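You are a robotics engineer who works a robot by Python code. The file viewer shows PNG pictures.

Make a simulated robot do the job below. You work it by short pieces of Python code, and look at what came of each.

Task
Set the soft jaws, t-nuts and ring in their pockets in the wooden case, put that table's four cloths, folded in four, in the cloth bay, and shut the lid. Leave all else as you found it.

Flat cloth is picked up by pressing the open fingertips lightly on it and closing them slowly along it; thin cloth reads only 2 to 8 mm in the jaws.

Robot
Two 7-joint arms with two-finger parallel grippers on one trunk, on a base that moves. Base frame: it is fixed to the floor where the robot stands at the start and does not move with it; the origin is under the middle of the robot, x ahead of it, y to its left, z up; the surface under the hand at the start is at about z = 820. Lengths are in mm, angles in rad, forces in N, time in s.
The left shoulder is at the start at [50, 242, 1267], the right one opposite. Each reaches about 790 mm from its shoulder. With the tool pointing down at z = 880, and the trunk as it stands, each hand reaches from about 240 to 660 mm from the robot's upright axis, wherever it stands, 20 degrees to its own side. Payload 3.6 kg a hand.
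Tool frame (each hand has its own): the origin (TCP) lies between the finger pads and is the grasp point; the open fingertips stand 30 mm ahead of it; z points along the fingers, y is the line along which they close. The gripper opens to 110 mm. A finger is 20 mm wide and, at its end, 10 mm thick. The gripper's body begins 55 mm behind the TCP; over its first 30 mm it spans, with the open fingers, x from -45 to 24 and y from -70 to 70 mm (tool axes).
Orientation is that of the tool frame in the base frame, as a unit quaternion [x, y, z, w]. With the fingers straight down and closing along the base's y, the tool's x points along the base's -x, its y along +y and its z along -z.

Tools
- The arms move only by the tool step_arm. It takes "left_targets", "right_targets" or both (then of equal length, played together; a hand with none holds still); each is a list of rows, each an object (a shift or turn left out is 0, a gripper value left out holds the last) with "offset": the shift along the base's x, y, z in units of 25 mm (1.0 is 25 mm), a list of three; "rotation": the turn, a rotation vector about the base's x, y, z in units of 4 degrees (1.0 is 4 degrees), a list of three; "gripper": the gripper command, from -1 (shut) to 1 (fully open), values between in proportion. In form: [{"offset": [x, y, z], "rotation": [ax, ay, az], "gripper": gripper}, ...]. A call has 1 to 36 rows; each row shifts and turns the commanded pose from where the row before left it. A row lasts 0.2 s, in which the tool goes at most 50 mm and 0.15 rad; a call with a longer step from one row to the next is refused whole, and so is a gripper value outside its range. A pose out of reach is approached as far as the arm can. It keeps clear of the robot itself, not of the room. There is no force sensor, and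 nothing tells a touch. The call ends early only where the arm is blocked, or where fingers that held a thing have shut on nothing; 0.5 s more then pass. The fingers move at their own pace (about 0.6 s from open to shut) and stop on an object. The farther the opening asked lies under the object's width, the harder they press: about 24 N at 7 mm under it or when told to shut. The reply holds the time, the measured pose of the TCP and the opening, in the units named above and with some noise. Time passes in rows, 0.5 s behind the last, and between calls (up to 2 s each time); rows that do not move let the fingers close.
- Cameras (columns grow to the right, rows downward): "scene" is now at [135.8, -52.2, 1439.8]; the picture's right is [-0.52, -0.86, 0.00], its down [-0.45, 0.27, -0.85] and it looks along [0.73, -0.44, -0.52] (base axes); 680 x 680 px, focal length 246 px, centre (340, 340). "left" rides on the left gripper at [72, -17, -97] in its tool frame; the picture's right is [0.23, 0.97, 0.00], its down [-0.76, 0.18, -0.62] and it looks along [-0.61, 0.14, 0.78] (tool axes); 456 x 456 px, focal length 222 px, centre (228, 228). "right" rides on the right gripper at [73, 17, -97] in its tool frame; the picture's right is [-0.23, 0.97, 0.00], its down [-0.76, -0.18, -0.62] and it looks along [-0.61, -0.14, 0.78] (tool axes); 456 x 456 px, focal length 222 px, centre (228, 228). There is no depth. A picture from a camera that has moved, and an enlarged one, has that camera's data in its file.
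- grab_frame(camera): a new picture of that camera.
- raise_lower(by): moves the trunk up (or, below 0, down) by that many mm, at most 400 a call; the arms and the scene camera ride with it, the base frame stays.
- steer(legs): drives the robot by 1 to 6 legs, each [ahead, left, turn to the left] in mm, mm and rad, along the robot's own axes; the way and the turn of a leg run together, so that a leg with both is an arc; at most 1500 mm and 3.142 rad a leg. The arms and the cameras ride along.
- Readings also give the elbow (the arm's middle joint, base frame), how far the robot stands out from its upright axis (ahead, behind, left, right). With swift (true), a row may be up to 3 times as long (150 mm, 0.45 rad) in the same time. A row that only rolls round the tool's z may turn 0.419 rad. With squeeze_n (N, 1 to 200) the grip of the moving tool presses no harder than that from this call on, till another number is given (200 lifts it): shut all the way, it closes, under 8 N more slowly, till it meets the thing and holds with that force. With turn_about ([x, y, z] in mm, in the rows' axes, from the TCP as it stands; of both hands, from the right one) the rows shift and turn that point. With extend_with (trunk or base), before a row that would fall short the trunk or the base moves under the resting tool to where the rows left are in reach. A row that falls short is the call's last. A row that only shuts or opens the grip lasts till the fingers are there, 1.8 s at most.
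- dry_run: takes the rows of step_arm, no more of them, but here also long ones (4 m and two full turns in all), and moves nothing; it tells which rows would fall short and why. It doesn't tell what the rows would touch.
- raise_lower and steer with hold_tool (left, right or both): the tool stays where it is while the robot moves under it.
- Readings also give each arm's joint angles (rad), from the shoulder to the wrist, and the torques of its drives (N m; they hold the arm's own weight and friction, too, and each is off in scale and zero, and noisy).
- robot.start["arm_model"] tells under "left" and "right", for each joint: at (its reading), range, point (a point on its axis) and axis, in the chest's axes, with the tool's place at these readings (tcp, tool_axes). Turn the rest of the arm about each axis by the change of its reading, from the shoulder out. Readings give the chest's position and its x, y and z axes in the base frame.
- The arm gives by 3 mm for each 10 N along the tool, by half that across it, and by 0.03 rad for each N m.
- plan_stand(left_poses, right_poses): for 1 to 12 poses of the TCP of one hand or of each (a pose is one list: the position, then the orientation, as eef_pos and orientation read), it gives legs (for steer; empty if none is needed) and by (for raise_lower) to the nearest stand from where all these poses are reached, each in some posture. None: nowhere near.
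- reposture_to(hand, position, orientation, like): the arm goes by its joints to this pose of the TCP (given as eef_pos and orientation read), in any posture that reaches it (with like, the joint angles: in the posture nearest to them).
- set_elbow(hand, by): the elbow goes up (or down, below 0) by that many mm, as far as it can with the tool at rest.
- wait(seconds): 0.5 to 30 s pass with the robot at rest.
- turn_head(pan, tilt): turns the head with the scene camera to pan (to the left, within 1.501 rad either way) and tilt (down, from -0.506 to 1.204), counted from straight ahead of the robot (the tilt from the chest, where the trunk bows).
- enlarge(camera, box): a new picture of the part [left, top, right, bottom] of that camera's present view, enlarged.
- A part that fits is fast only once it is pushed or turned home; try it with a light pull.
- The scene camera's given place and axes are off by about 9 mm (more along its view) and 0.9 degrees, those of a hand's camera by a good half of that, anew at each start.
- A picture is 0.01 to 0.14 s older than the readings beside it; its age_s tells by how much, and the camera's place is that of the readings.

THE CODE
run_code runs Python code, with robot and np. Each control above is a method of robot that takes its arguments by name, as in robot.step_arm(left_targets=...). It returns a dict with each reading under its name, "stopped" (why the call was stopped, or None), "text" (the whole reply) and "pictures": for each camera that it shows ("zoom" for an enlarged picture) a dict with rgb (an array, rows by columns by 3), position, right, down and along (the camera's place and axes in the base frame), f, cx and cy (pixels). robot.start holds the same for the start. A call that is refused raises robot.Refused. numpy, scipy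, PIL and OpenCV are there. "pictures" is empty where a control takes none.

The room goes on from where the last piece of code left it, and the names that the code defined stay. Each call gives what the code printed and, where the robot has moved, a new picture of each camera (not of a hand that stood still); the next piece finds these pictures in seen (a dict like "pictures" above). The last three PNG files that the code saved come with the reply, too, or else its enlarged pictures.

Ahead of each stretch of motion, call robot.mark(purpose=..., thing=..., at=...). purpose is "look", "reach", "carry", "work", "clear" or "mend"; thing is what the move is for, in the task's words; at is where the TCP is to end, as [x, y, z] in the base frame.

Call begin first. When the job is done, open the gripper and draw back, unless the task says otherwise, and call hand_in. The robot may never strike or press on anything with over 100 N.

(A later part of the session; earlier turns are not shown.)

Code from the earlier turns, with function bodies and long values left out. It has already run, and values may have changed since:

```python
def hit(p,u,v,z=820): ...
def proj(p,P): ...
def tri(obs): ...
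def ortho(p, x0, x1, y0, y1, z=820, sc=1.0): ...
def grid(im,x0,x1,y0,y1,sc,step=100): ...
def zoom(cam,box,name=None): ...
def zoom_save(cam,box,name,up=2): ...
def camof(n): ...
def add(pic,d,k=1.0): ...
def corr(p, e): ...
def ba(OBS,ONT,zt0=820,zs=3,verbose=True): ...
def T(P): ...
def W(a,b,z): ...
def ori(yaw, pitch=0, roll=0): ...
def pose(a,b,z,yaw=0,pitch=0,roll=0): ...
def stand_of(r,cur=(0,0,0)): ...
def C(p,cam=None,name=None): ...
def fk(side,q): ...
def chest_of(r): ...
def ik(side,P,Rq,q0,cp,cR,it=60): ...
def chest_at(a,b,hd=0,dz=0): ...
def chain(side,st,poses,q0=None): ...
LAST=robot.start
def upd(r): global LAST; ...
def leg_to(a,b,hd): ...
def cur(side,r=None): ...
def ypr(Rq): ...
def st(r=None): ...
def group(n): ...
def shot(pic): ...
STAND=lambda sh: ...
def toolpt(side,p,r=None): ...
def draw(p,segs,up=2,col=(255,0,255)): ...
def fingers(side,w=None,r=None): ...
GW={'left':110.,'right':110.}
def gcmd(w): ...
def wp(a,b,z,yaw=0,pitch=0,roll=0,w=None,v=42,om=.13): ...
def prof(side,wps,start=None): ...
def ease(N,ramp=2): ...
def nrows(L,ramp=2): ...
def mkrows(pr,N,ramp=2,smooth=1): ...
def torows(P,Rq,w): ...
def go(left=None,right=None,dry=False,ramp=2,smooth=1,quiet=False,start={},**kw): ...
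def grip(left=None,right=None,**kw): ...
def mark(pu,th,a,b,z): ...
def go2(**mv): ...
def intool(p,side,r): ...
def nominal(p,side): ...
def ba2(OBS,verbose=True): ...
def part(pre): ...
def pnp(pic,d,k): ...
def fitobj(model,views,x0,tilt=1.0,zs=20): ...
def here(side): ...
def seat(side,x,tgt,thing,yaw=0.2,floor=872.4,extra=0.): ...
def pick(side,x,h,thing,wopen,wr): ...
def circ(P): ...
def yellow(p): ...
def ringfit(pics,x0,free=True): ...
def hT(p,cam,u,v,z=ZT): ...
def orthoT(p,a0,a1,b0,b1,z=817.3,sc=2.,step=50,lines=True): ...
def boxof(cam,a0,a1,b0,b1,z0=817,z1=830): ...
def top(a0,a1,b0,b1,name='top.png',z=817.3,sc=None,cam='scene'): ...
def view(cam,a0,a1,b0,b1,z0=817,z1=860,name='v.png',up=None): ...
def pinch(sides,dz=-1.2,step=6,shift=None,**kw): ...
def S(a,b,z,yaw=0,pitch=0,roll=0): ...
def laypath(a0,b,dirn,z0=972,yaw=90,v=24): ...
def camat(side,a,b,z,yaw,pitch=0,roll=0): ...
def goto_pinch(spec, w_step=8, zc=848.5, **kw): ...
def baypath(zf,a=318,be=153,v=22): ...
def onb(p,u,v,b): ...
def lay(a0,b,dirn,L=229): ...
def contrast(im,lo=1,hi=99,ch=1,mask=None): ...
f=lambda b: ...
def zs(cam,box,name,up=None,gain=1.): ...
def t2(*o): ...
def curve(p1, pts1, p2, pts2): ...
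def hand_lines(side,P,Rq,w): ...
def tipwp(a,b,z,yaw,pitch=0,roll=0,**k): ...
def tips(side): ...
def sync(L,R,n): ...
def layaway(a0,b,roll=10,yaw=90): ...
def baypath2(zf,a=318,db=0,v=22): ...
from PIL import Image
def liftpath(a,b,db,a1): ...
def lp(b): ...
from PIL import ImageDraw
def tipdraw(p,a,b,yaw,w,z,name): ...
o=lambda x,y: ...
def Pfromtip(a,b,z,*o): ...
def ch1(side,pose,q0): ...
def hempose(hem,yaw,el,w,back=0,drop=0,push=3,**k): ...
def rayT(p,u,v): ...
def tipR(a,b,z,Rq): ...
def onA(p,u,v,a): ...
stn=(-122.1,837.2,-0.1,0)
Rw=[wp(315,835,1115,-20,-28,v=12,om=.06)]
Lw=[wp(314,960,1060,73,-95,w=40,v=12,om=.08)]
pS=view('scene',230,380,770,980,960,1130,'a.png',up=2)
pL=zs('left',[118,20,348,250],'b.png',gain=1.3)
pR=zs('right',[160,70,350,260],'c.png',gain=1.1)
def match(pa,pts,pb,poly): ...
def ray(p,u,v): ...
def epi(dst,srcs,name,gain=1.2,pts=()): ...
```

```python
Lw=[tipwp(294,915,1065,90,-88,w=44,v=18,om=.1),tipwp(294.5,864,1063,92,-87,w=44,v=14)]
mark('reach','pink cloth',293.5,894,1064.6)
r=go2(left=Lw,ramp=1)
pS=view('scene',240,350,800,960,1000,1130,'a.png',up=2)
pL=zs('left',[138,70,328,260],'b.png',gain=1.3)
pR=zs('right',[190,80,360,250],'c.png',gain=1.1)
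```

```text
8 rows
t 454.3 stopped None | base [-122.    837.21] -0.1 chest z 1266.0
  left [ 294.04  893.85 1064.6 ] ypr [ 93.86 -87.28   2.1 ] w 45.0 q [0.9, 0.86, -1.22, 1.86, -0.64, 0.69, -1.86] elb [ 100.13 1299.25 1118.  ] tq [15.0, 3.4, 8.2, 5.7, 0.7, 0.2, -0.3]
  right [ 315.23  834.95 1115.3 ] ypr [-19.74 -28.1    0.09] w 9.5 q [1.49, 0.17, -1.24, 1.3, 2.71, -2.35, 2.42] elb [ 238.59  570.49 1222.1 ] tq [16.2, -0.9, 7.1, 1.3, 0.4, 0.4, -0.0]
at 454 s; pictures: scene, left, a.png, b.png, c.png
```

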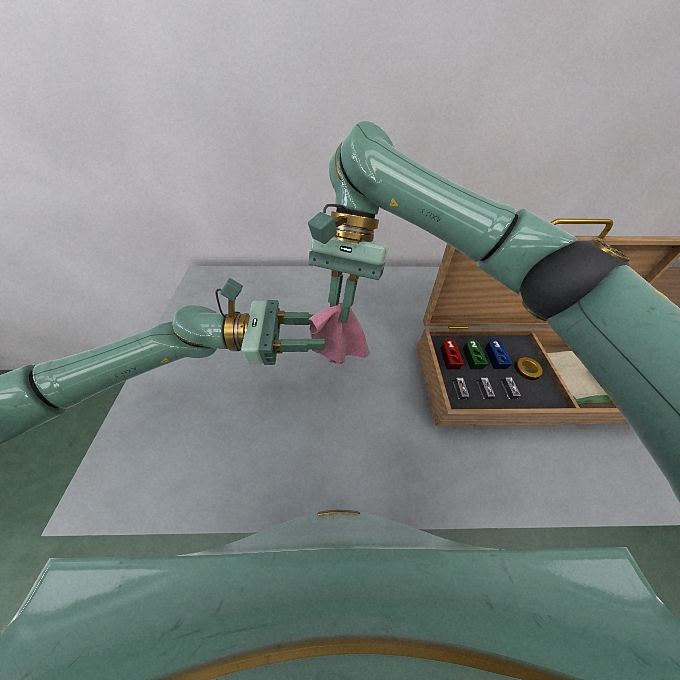

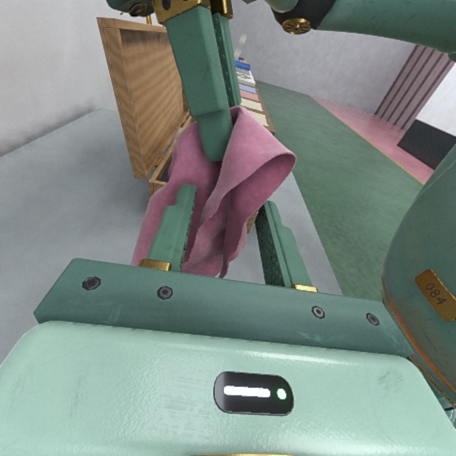

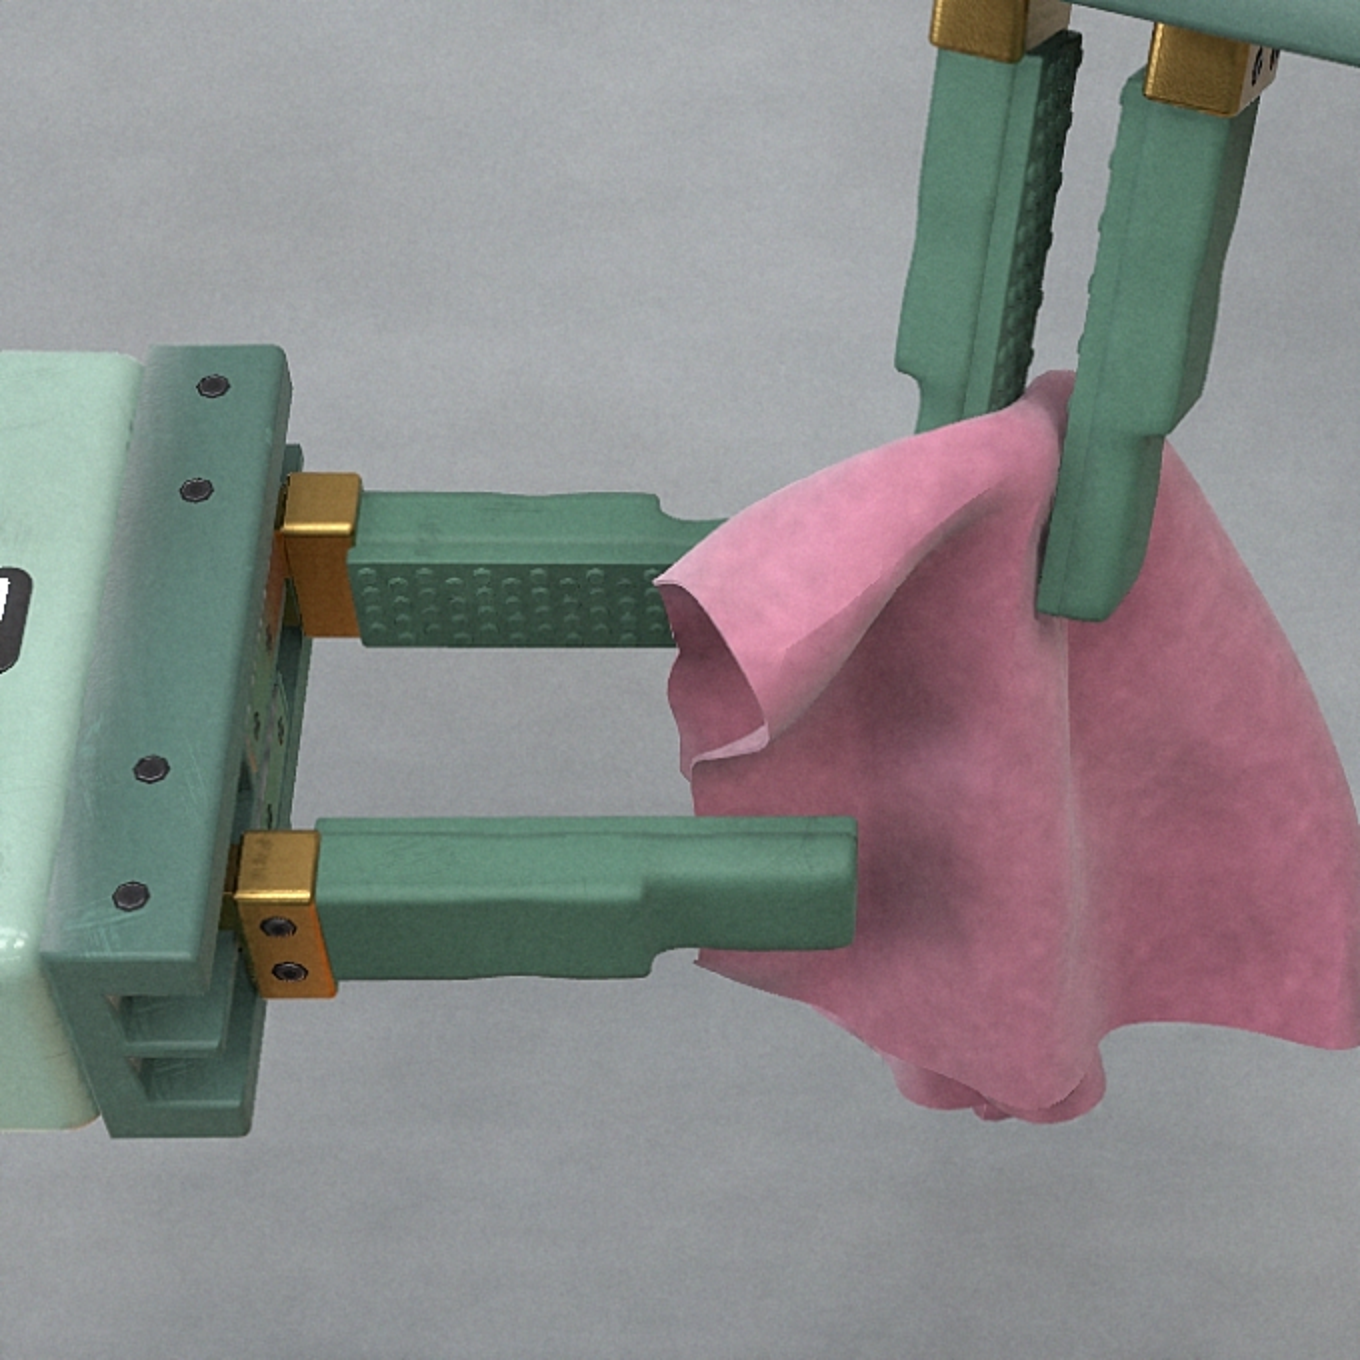

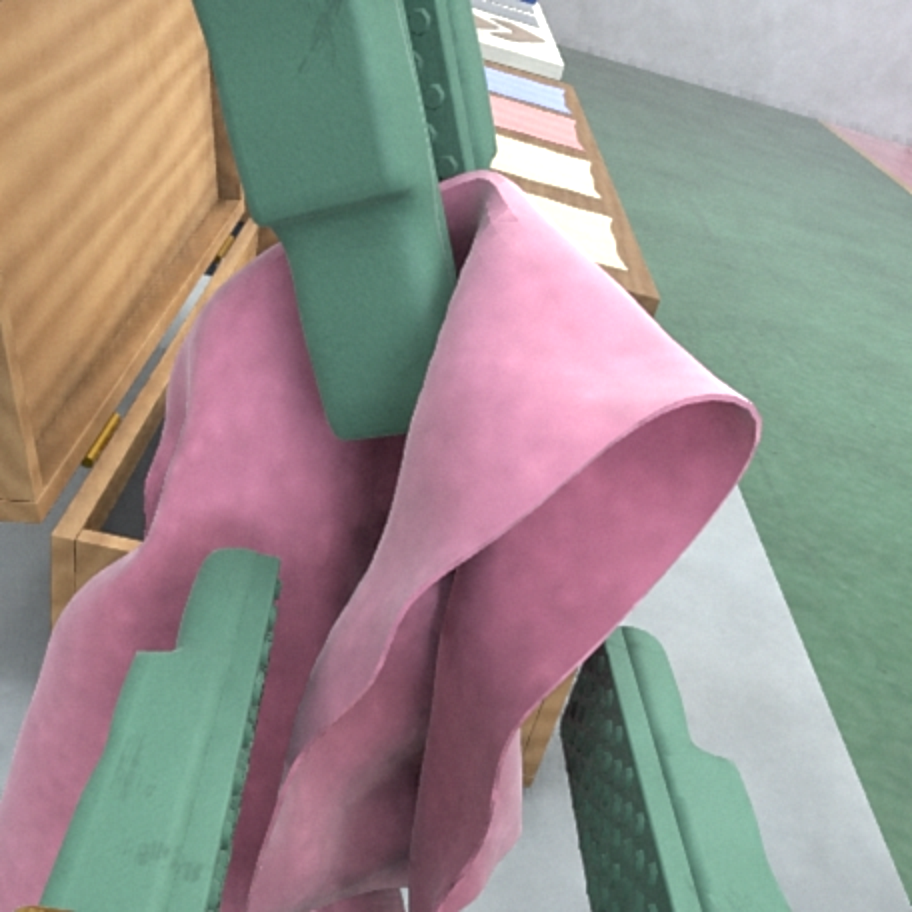

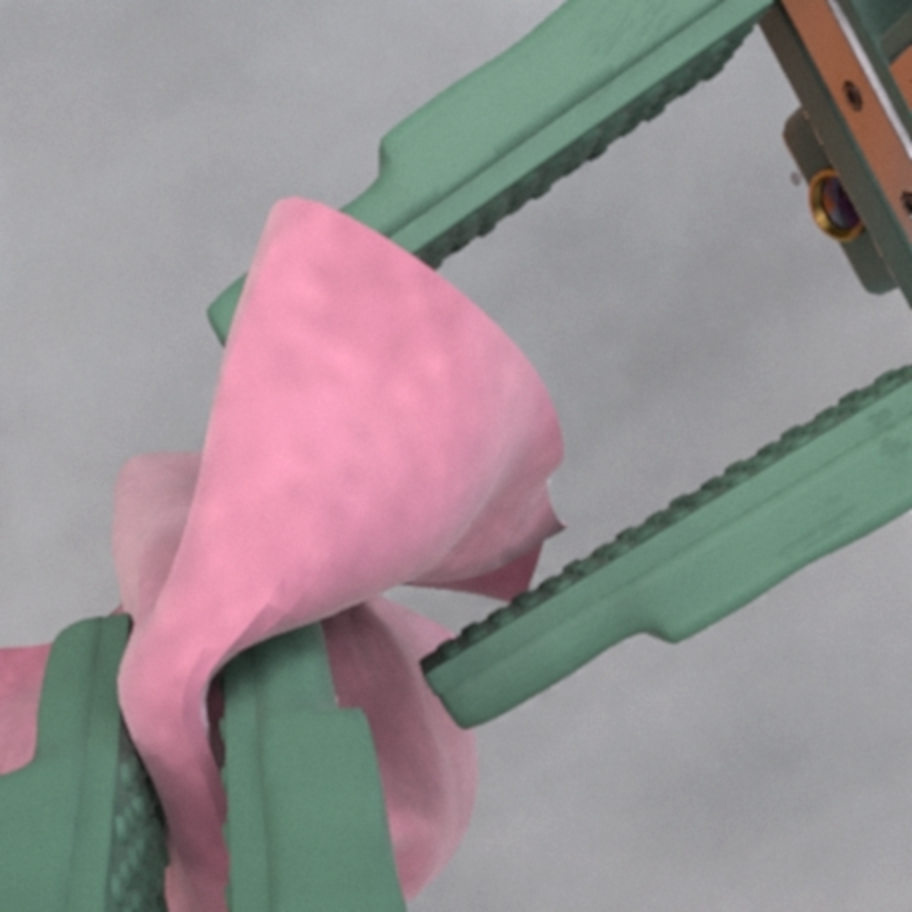

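```python
mark('work','pink cloth',294,894,1064.6)
r=upd(robot.step_arm(left_targets=[dict(gripper=gcmd(w),offset=[0,0,.0004*(-1)**i]) for i,w in enumerate((36,28,20,13))]+[dict(gripper=-1)]));GW['left']=0;st()
pS=view('scene',240,350,800,960,1000,1130,'a.png',up=2)
pL=zs('left',[138,90,328,280],'b.png',gain=1.3)
pR=zs('right',[190,80,360,250],'c.png',gain=1.1)
```

```text
t 461.1 stopped None | base [-122.    837.21] -0.1 chest z 1266.0
  left [ 293.62  893.56 1064.5 ] ypr [ 86.26 -87.31  -5.59] w 2.5 q [0.9, 0.86, -1.22, 1.86, -0.64, 0.69, -1.86] elb [ 100.03 1299.21 1117.  ] tq [14.5, 2.9, 7.9, 5.3, 0.7, 0.1, -0.2]
  right [ 315.27  834.86 1115.3 ] ypr [-19.74 -28.1    0.09] w 9.5 q [1.49, 0.17, -1.24, 1.3, 2.71, -2.35, 2.42] elb [ 238.59  570.49 1222.1 ] tq [16.3, -1.1, 7.3, 1.2, 0.4, 0.4, 0.0]
at 461 s; pictures: scene, left, a.png, b.png, c.png
```

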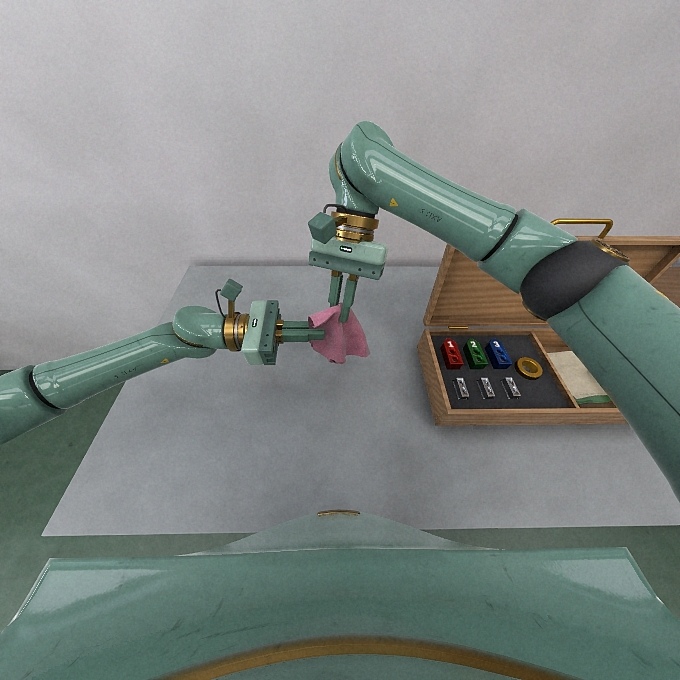

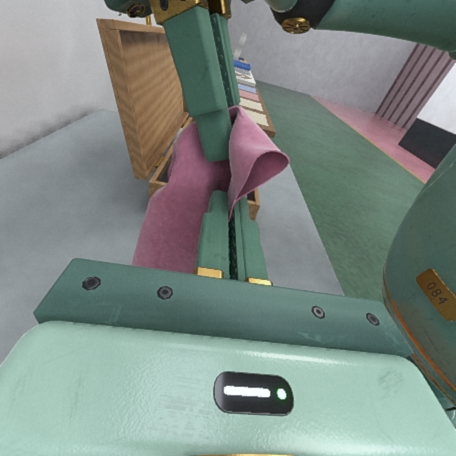

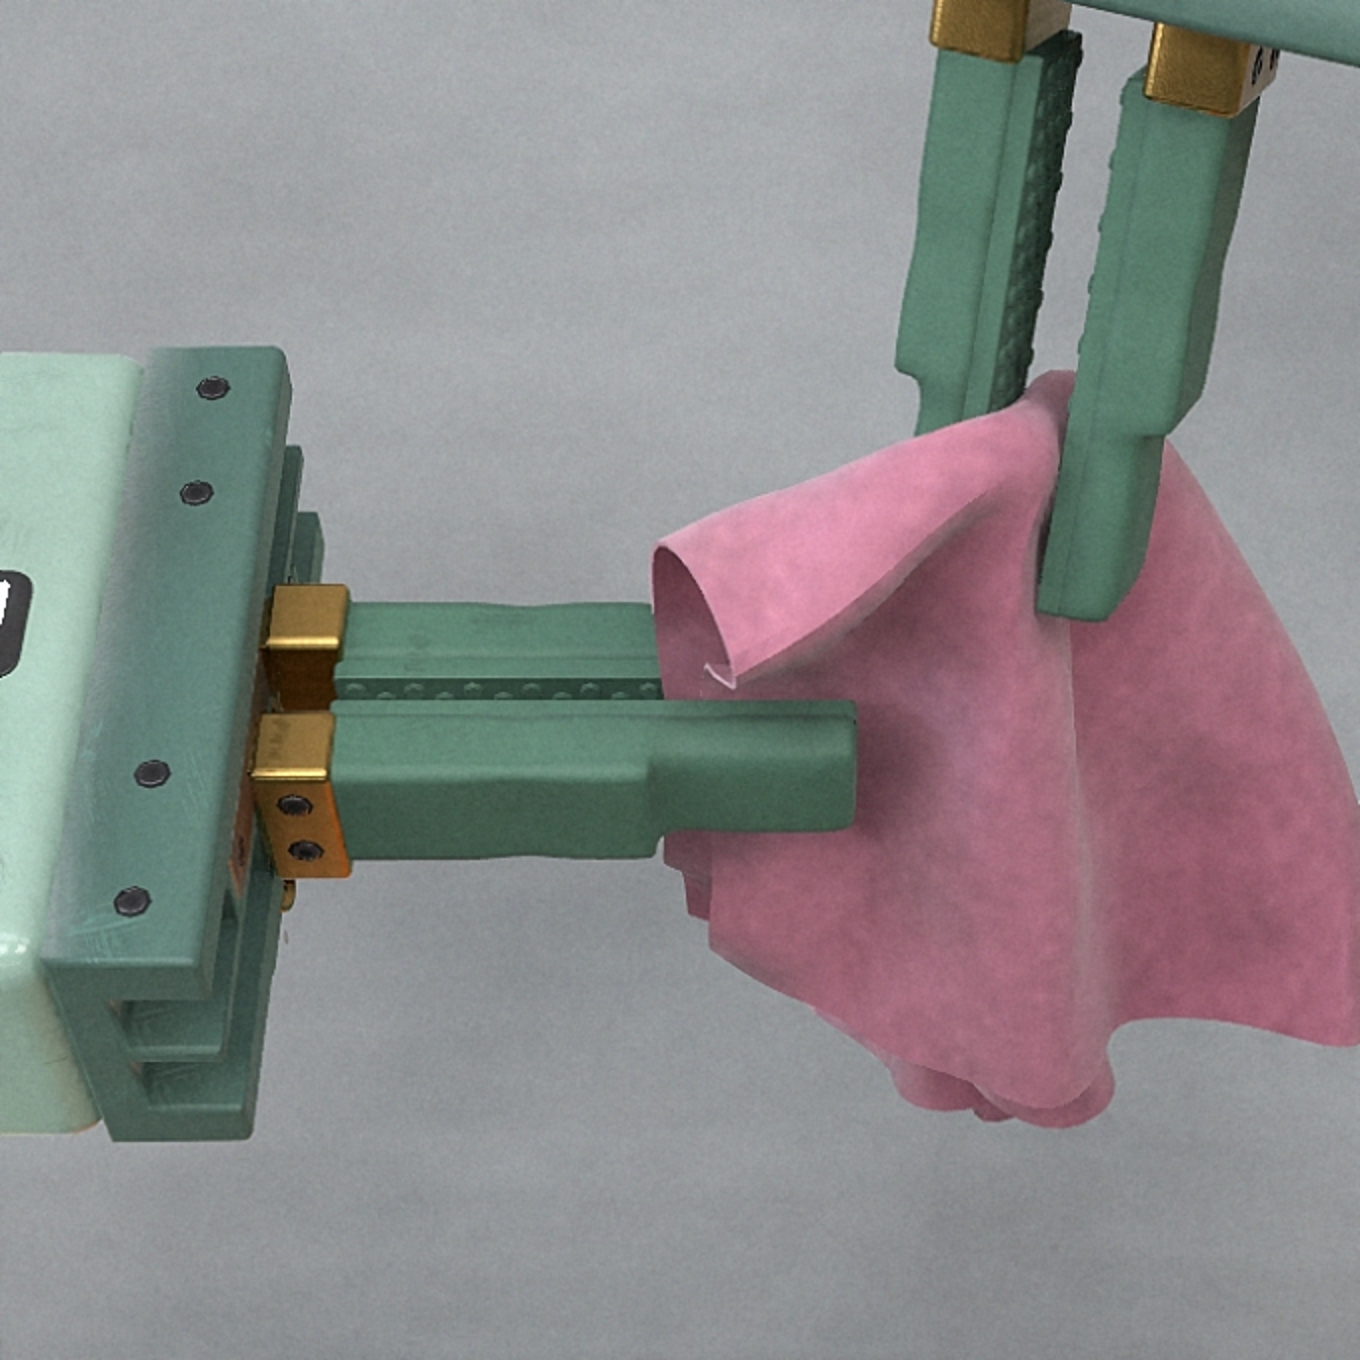

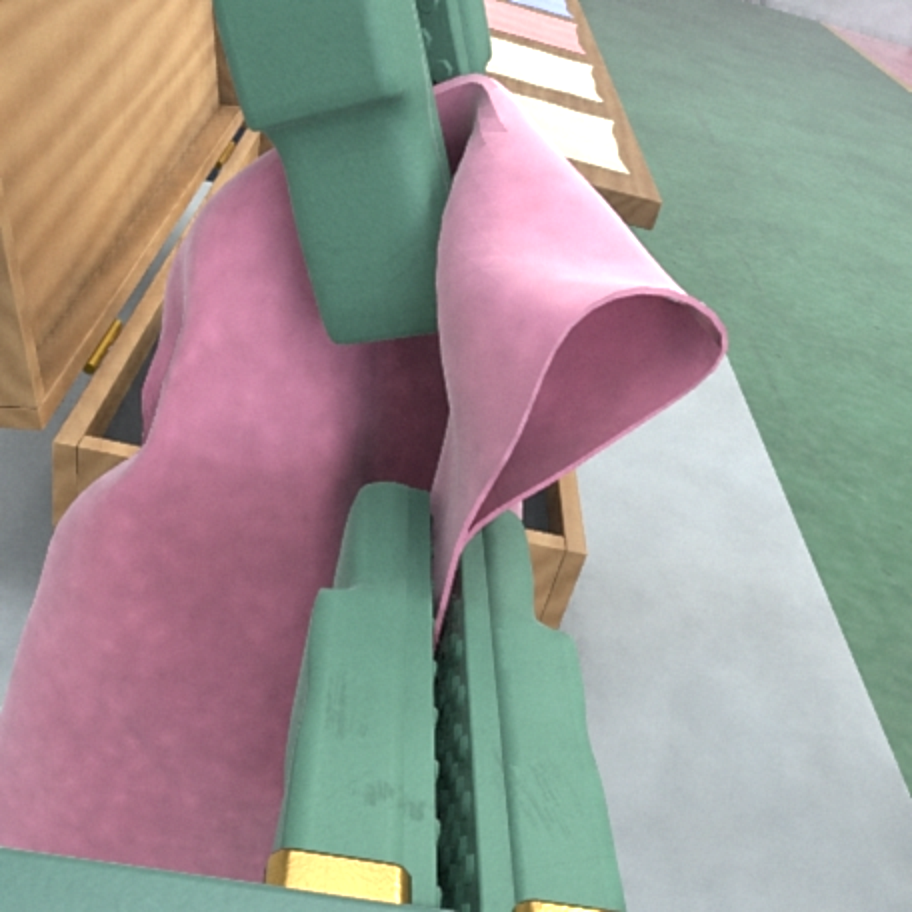

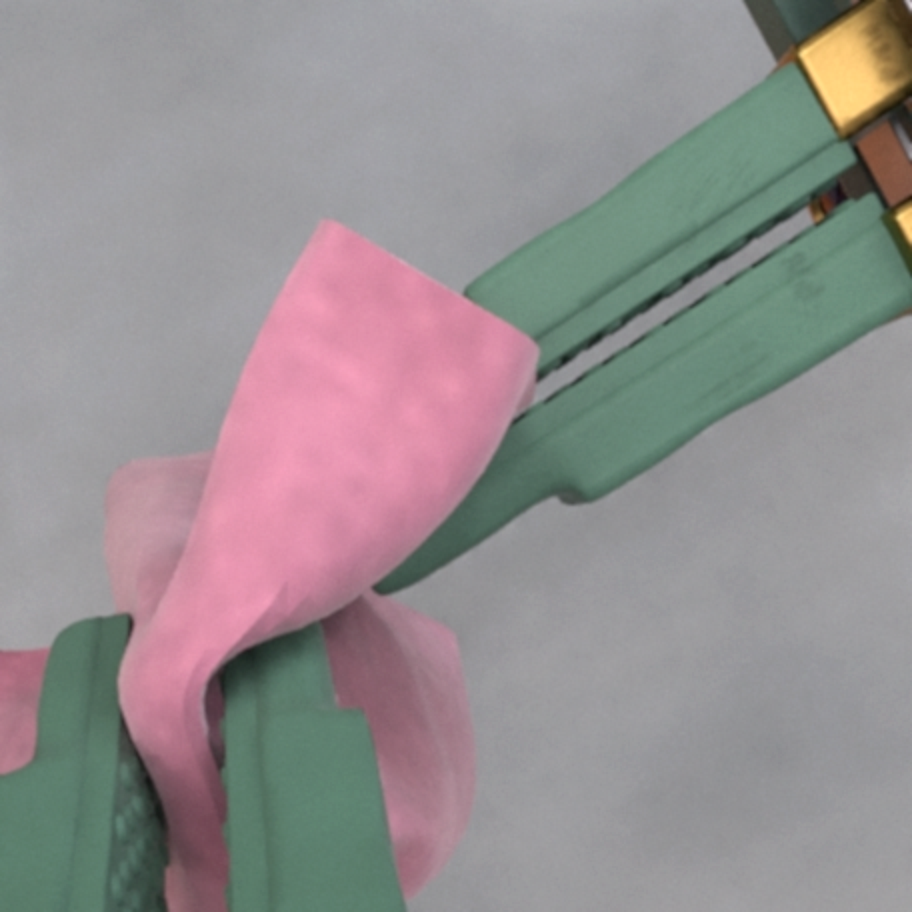

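```python
qL=LAST['left_joint angles'];qR=LAST['right_joint angles']
chain('right',stn,[(335,815,1150,-20,-24,0),(300,640,1100,0,0,0)],qR)
chain('left',stn,[(295,905,1115,90,-45,0),(295,870,1120,70,0,0),(295,790,1105,0,0,0),(295,1060,860,0,0,-30)],qL)
Rw=[wp(333,818,1150,-20,-24,w=45,v=26),wp(300,640,1100,0,0,w=84,v=40)]
Lw=[tipwp(294,872,1075,92,-82,v=5,om=.05),tipwp(295,885,1095,90,-45,v=20,om=.11),tipwp(295,870,1092,70,0,v=20,om=.11)]
r=go(left=Lw,right=Rw,dry=True)
```

```text
right (335, 815, 1150, -20, -24, 0) [1.59, 0.19, -1.26, 1.25, 2.76, -2.41, 2.42] 0.0 0.0 elbow [ 239.08  563.45 1254.59]
right (300, 640, 1100, 0, 0, 0) [1.27, 0.73, -1.02, 1.99, 2.43, -2.54, 2.17] 0.0 0.0 elbow [ 163.98  405.43 1188.49]
left (295, 905, 1115, 90, -45, 0) [1.84, 0.83, -1.86, 2.02, -1.28, 0.8, -0.85] 0.0 0.0 elbow [ 158.36 1288.95 1302.23]
left (295, 870, 1120, 70, 0, 0) [2.19, 0.23, -2.06, 1.78, -1.48, 1.37, -0.99] 0.0 0.0 elbow [ 202.28 1124.06 1413.03]
left (295, 790, 1105, 0, 0, 0) [2.09, 0.0, -2.0, 1.56, -1.49, 1.41, -2.17] 0.2 0.0 elbow [ 216.02 1052.14 1389.2 ]
left (295, 1060, 860, 0, 0, -30) [1.45, 0.9, -2.11, 1.67, -1.35, 0.66, -2.9] 0.2 0.0 elbow [ 133.98 1308.35 1209.99]
19 rows: every row is in reach
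at 461 s; pictures: scene
```

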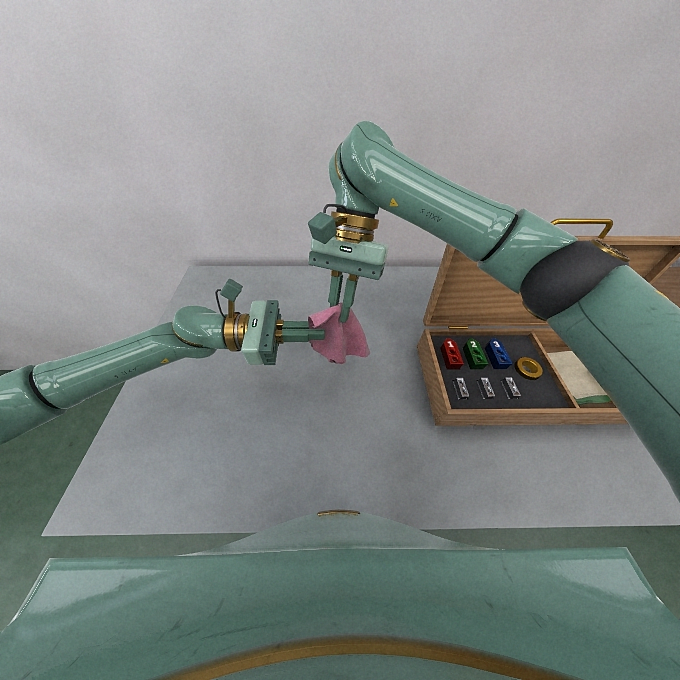

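```python
mark('clear','pink cloth',300,640,1100)
grip(right=28)
mark('mend','pink cloth',295,870,1122)
r=go(left=Lw,right=Rw)
pS=view('scene',200,400,740,1000,830,1150,'a.png',up=2)
pL=zs('left',[98,20,358,280],'b.png',gain=1.2)
```

```text
grip 2.5 27.5 None
19 rows
t 466.4 stopped None | base [-122.1   837.17] -0.1 chest z 1265.5
  left [ 295.5   869.83 1121.9 ] ypr [70.18  0.18 -0.45] w 2.5 q [2.22, 0.22, -2.08, 1.78, -1.45, 1.35, -0.98] elb [ 199.38 1122.86 1418.  ] tq [18.4, 2.3, 6.8, -2.4, 0.0, -0.2, -0.2]
  right [ 300.28  638.78 1100.  ] ypr [-0.17  0.16 -0.2 ] w 83.5 q [1.4, 0.79, -1.17, 2.0, 2.36, -2.34, 2.04] elb [ 162.76  395.61 1214.9 ] tq [13.4, -0.0, 7.2, 0.4, 0.1, -0.0, 0.1]
at 467 s; pictures: scene, right, left, a.png, b.png
```

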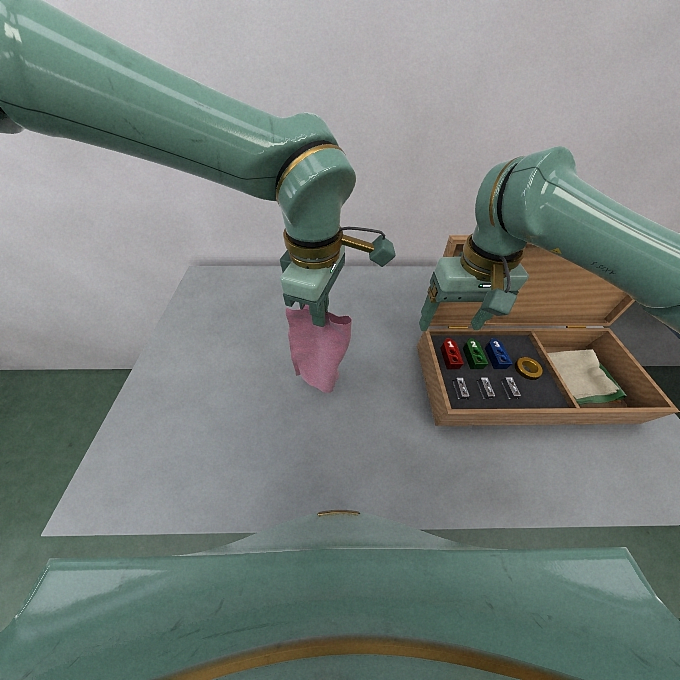

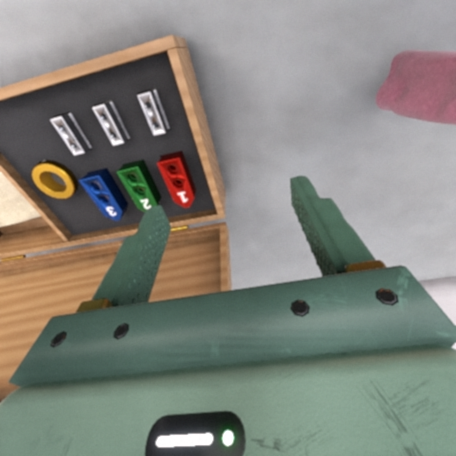

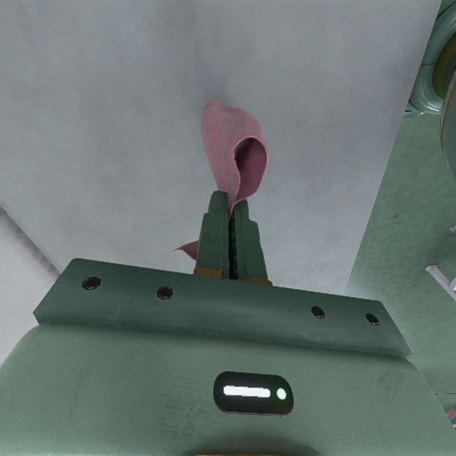

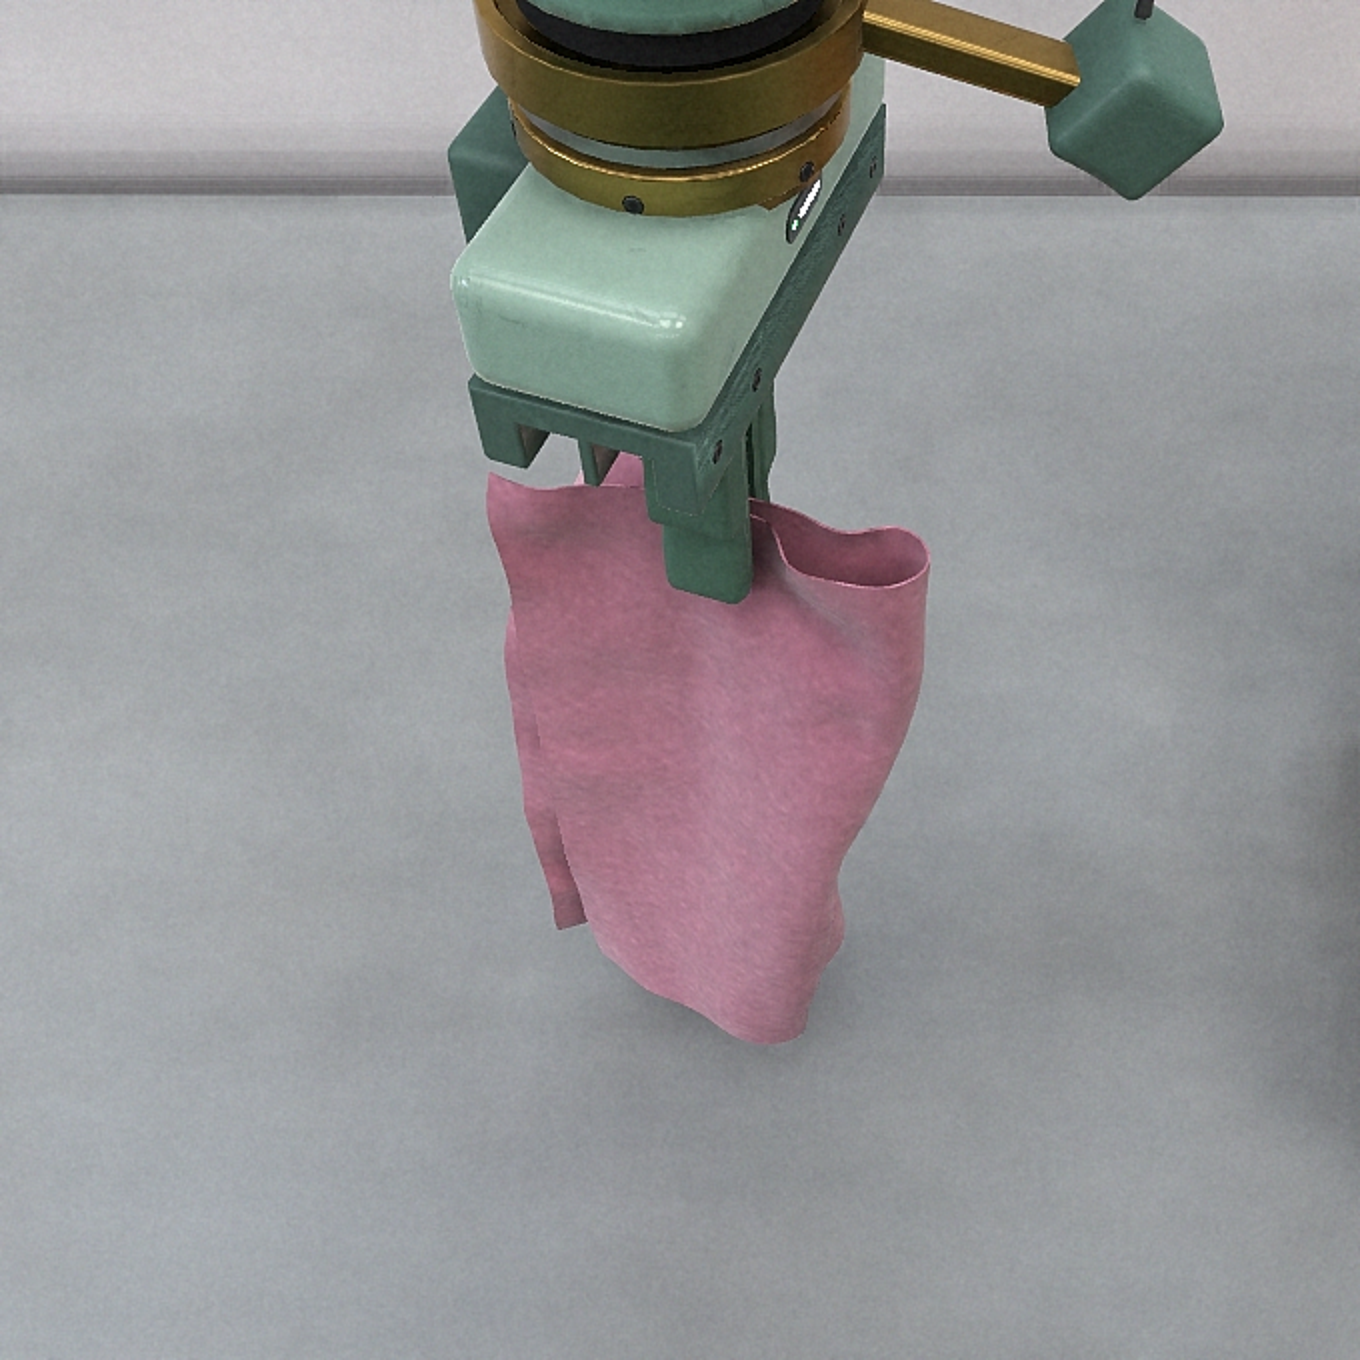

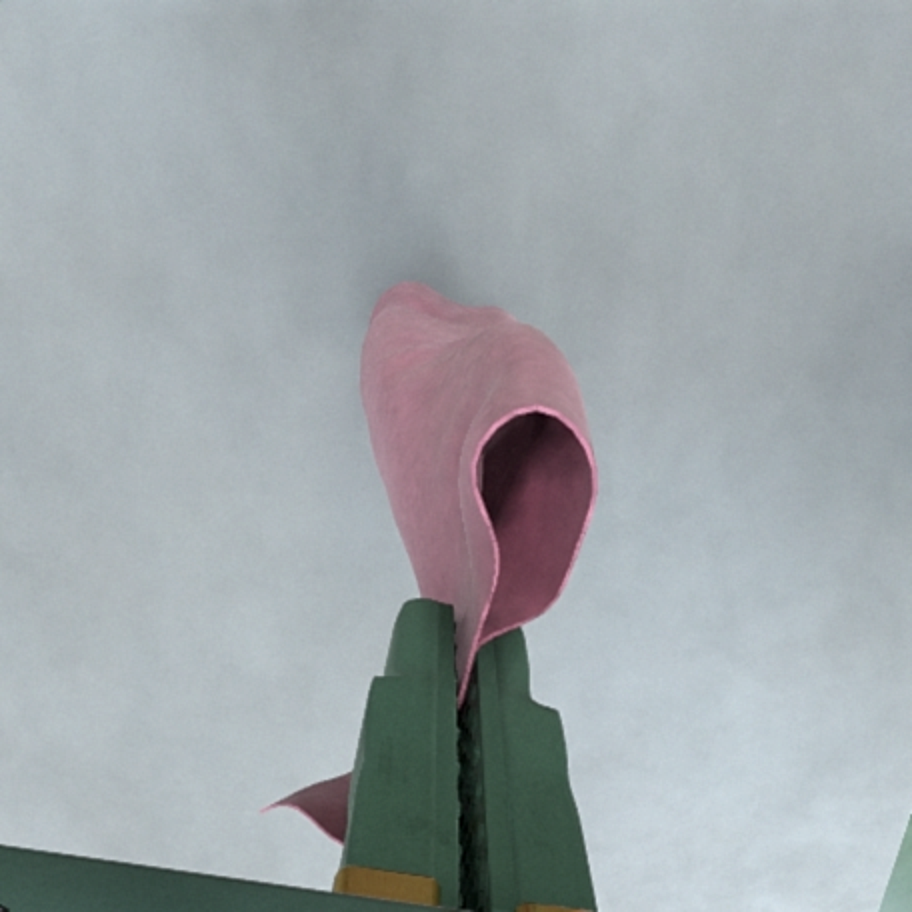

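```python
pR=zs('right',[346,30,456,140],'c.png',gain=1.2)
pS=zs('scene',[283,340,353,410],'a.png',gain=1.2)
pL=zs('left',[185,85,285,185],'b.png',gain=1.4)
```

```text
at 467 s; pictures: c.png, a.png, b.png
```

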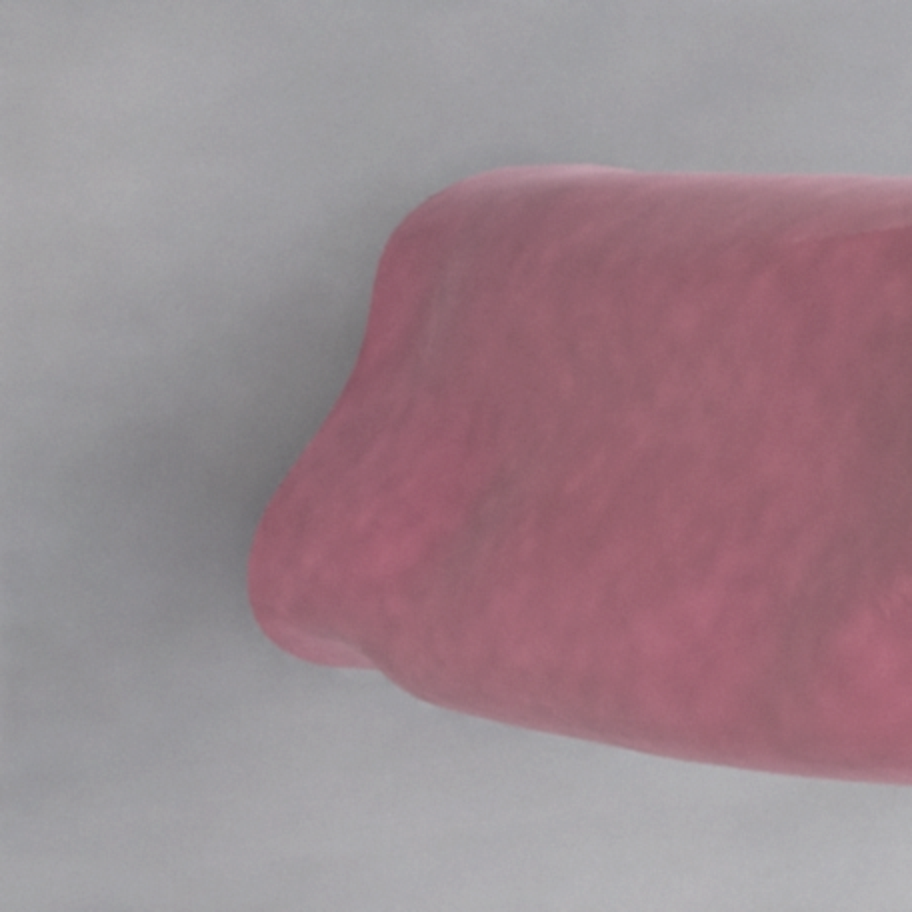

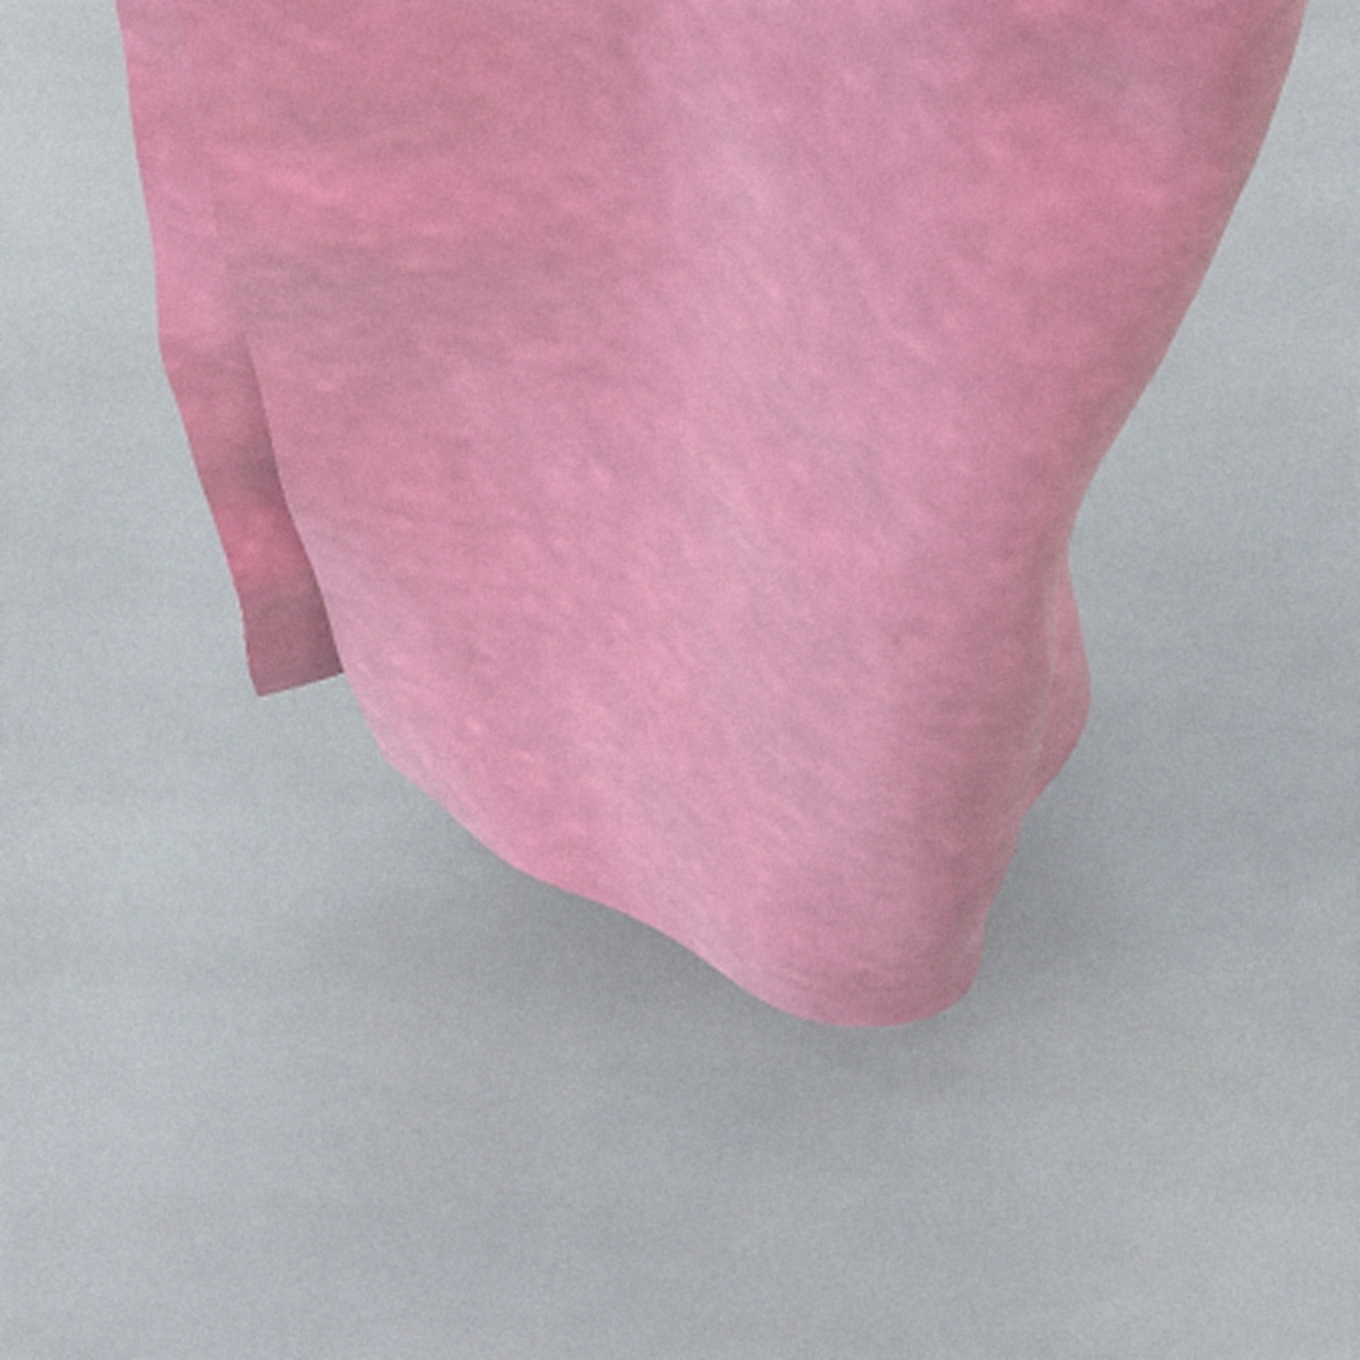

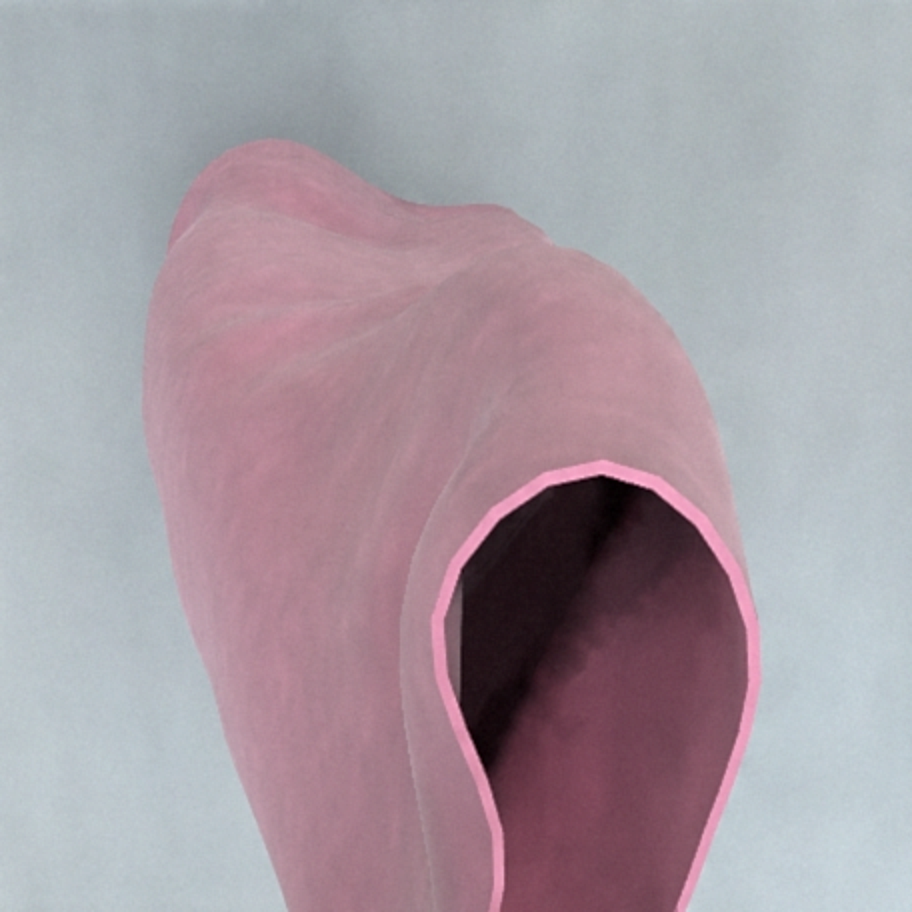

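```python
print('back lobe',t2((pS,1088,715),(pR,250,580),(pL,275,140)))
for z in (855,865):
    print(z,'scene',[np.round(T(hit(pS,u/2,v/2,z))[:2]).tolist() for u,v in [(260,695),(345,672),(385,755),(520,868),(640,915),(780,1005),(870,1025),(970,990),(990,900),(1025,815),(1088,715),(1070,570)]])
    print(z,'right',[np.round(T(hit(pR,u/2,v/2,z))[:2]).tolist() for u,v in [(590,165),(480,175),(390,240),(360,360),(300,455),(250,570),(275,640),(340,667)]])
    print(z,'left',[np.round(T(hit(pL,u/2,v/2,z))[:2]).tolist() for u,v in [(172,235),(205,165),(275,140),(340,165),(415,203),(500,205),(545,240)]])
print(tips('left'))
```

```text
back lobe (array([311.56, 837.36, 858.73]), array([2.7, 4.6, 2.3]))
855 scene [[314.0, 944.0], [317.0, 933.0], [305.0, 927.0], [289.0, 909.0], [283.0, 894.0], [270.0, 876.0], [268.0, 864.0], [272.0, 852.0], [285.0, 849.0], [296.0, 845.0], [311.0, 837.0], [332.0, 839.0]]
855 right [[273.0, 879.0], [270.0, 863.0], [275.0, 852.0], [290.0, 851.0], [301.0, 845.0], [316.0, 840.0], [328.0, 846.0], [334.0, 857.0]]
855 left [[329.0, 850.0], [321.0, 841.0], [310.0, 838.0], [300.0, 843.0], [288.0, 850.0], [275.0, 852.0], [268.0, 858.0]]
865 scene [[309.0, 942.0], [312.0, 932.0], [300.0, 926.0], [285.0, 908.0], [278.0, 893.0], [266.0, 875.0], [263.0, 864.0], [268.0, 852.0], [280.0, 849.0], [291.0, 845.0], [305.0, 837.0], [326.0, 839.0]]
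865 right [[271.0, 872.0], [269.0, 857.0], [274.0, 847.0], [288.0, 846.0], [299.0, 839.0], [313.0, 834.0], [325.0, 840.0], [331.0, 851.0]]
865 left [[327.0, 848.0], [320.0, 839.0], [309.0, 837.0], [299.0, 842.0], [288.0, 848.0], [275.0, 850.0], [268.0, 856.0]]
[ 295.76  869.83 1091.9 ]
at 467 s; pictures: none, as the robot has not moved
```

```python
yw=25;u=np.array([-np.sin(np.radians(yw)),np.cos(np.radians(yw))]);O=np.array([365,812.])
def sp(s,z,y,ro=0,**k):
    q=O+u*s;return tipwp(q[0],q[1],z,y,0,ro,**k)
Lw=[tipwp(345,830,1085,35,v=20,om=.12),sp(0,1066,5,v=16,om=.12),sp(25,1048,5,v=14),sp(70,1026,8,-3,v=16),sp(130,974,16,-8,v=20),sp(190,917,22,-15,v=20),sp(243,868,25,-24,v=20),sp(278,838,25,-32,v=15)]
chain('left',stn,[(365,812,1096,5,0,0),(240,1078,864,25,0,-32)],LAST['left_joint angles'])
chain('right',stn,[(282,990,1000,25,0,0),(282,990,846,25,0,0),(282,990,1040,25,0,0)],LAST['right_joint angles'])
pr=prof('left',Lw,None);print(nrows(pr[2][-1],2))
mark('carry','pink cloth',240,1078,864)
r=go2(left=Lw)
p=top(170,450,770,1140,'a.png')
pS=view('scene',180,430,790,1130,817,880,'b.png',up=2)
```

```text
left (365, 812, 1096, 5, 0, 0) [2.03, -0.01, -2.07, 1.31, -1.46, 1.45, -2.35] 0.0 0.0 elbow [ 223.41 1050.27 1369.53]
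left (240, 1078, 864, 25, 0, -32) [1.57, 1.07, -2.37, 2.0, -2.21, 0.3, -1.58] 0.0 0.0 elbow [  93.42 1342.92 1232.03]
right (282, 990, 1000, 25, 0, 0) [1.19, -0.32, -1.25, 1.15, 1.76, -2.22, 1.68] 0.1 0.0 elbow [ 189.29  718.99 1147.24]
right (282, 990, 846, 25, 0, 0) [0.99, -0.39, -1.39, 0.76, 1.35, -1.7, 1.24] 0.1 0.0 elbow [ 148.77  740.84 1099.69]
right (282, 990, 1040, 25, 0, 0) [1.25, -0.33, -1.19, 1.18, 1.88, -2.36, 1.79] 0.0 0.0 elbow [ 194.87  721.95 1163.71]
33
33 rows
t 474.1 stopped None | base [-122.    837.21] -0.1 chest z 1266.5
  left [ 240.7  1078.99  863.5 ] ypr [ 24.9   -0.1  -31.94] w 2.5 q [1.41, 1.13, -2.16, 2.01, -2.14, 0.42, -1.77] elb [  74.92 1353.52 1212.1 ] tq [11.5, 1.3, 6.3, 4.1, 0.0, -0.5, -0.2]
  right [ 300.27  639.32 1100.2 ] ypr [-0.28  0.05 -0.22] w 83.5 q [1.4, 0.79, -1.17, 2.0, 2.36, -2.34, 2.04] elb [ 162.76  395.61 1214.9 ] tq [13.2, 0.6, 7.4, 0.6, 0.0, 0.0, 0.0]
at 474 s; pictures: scene, left, a.png, b.png
```

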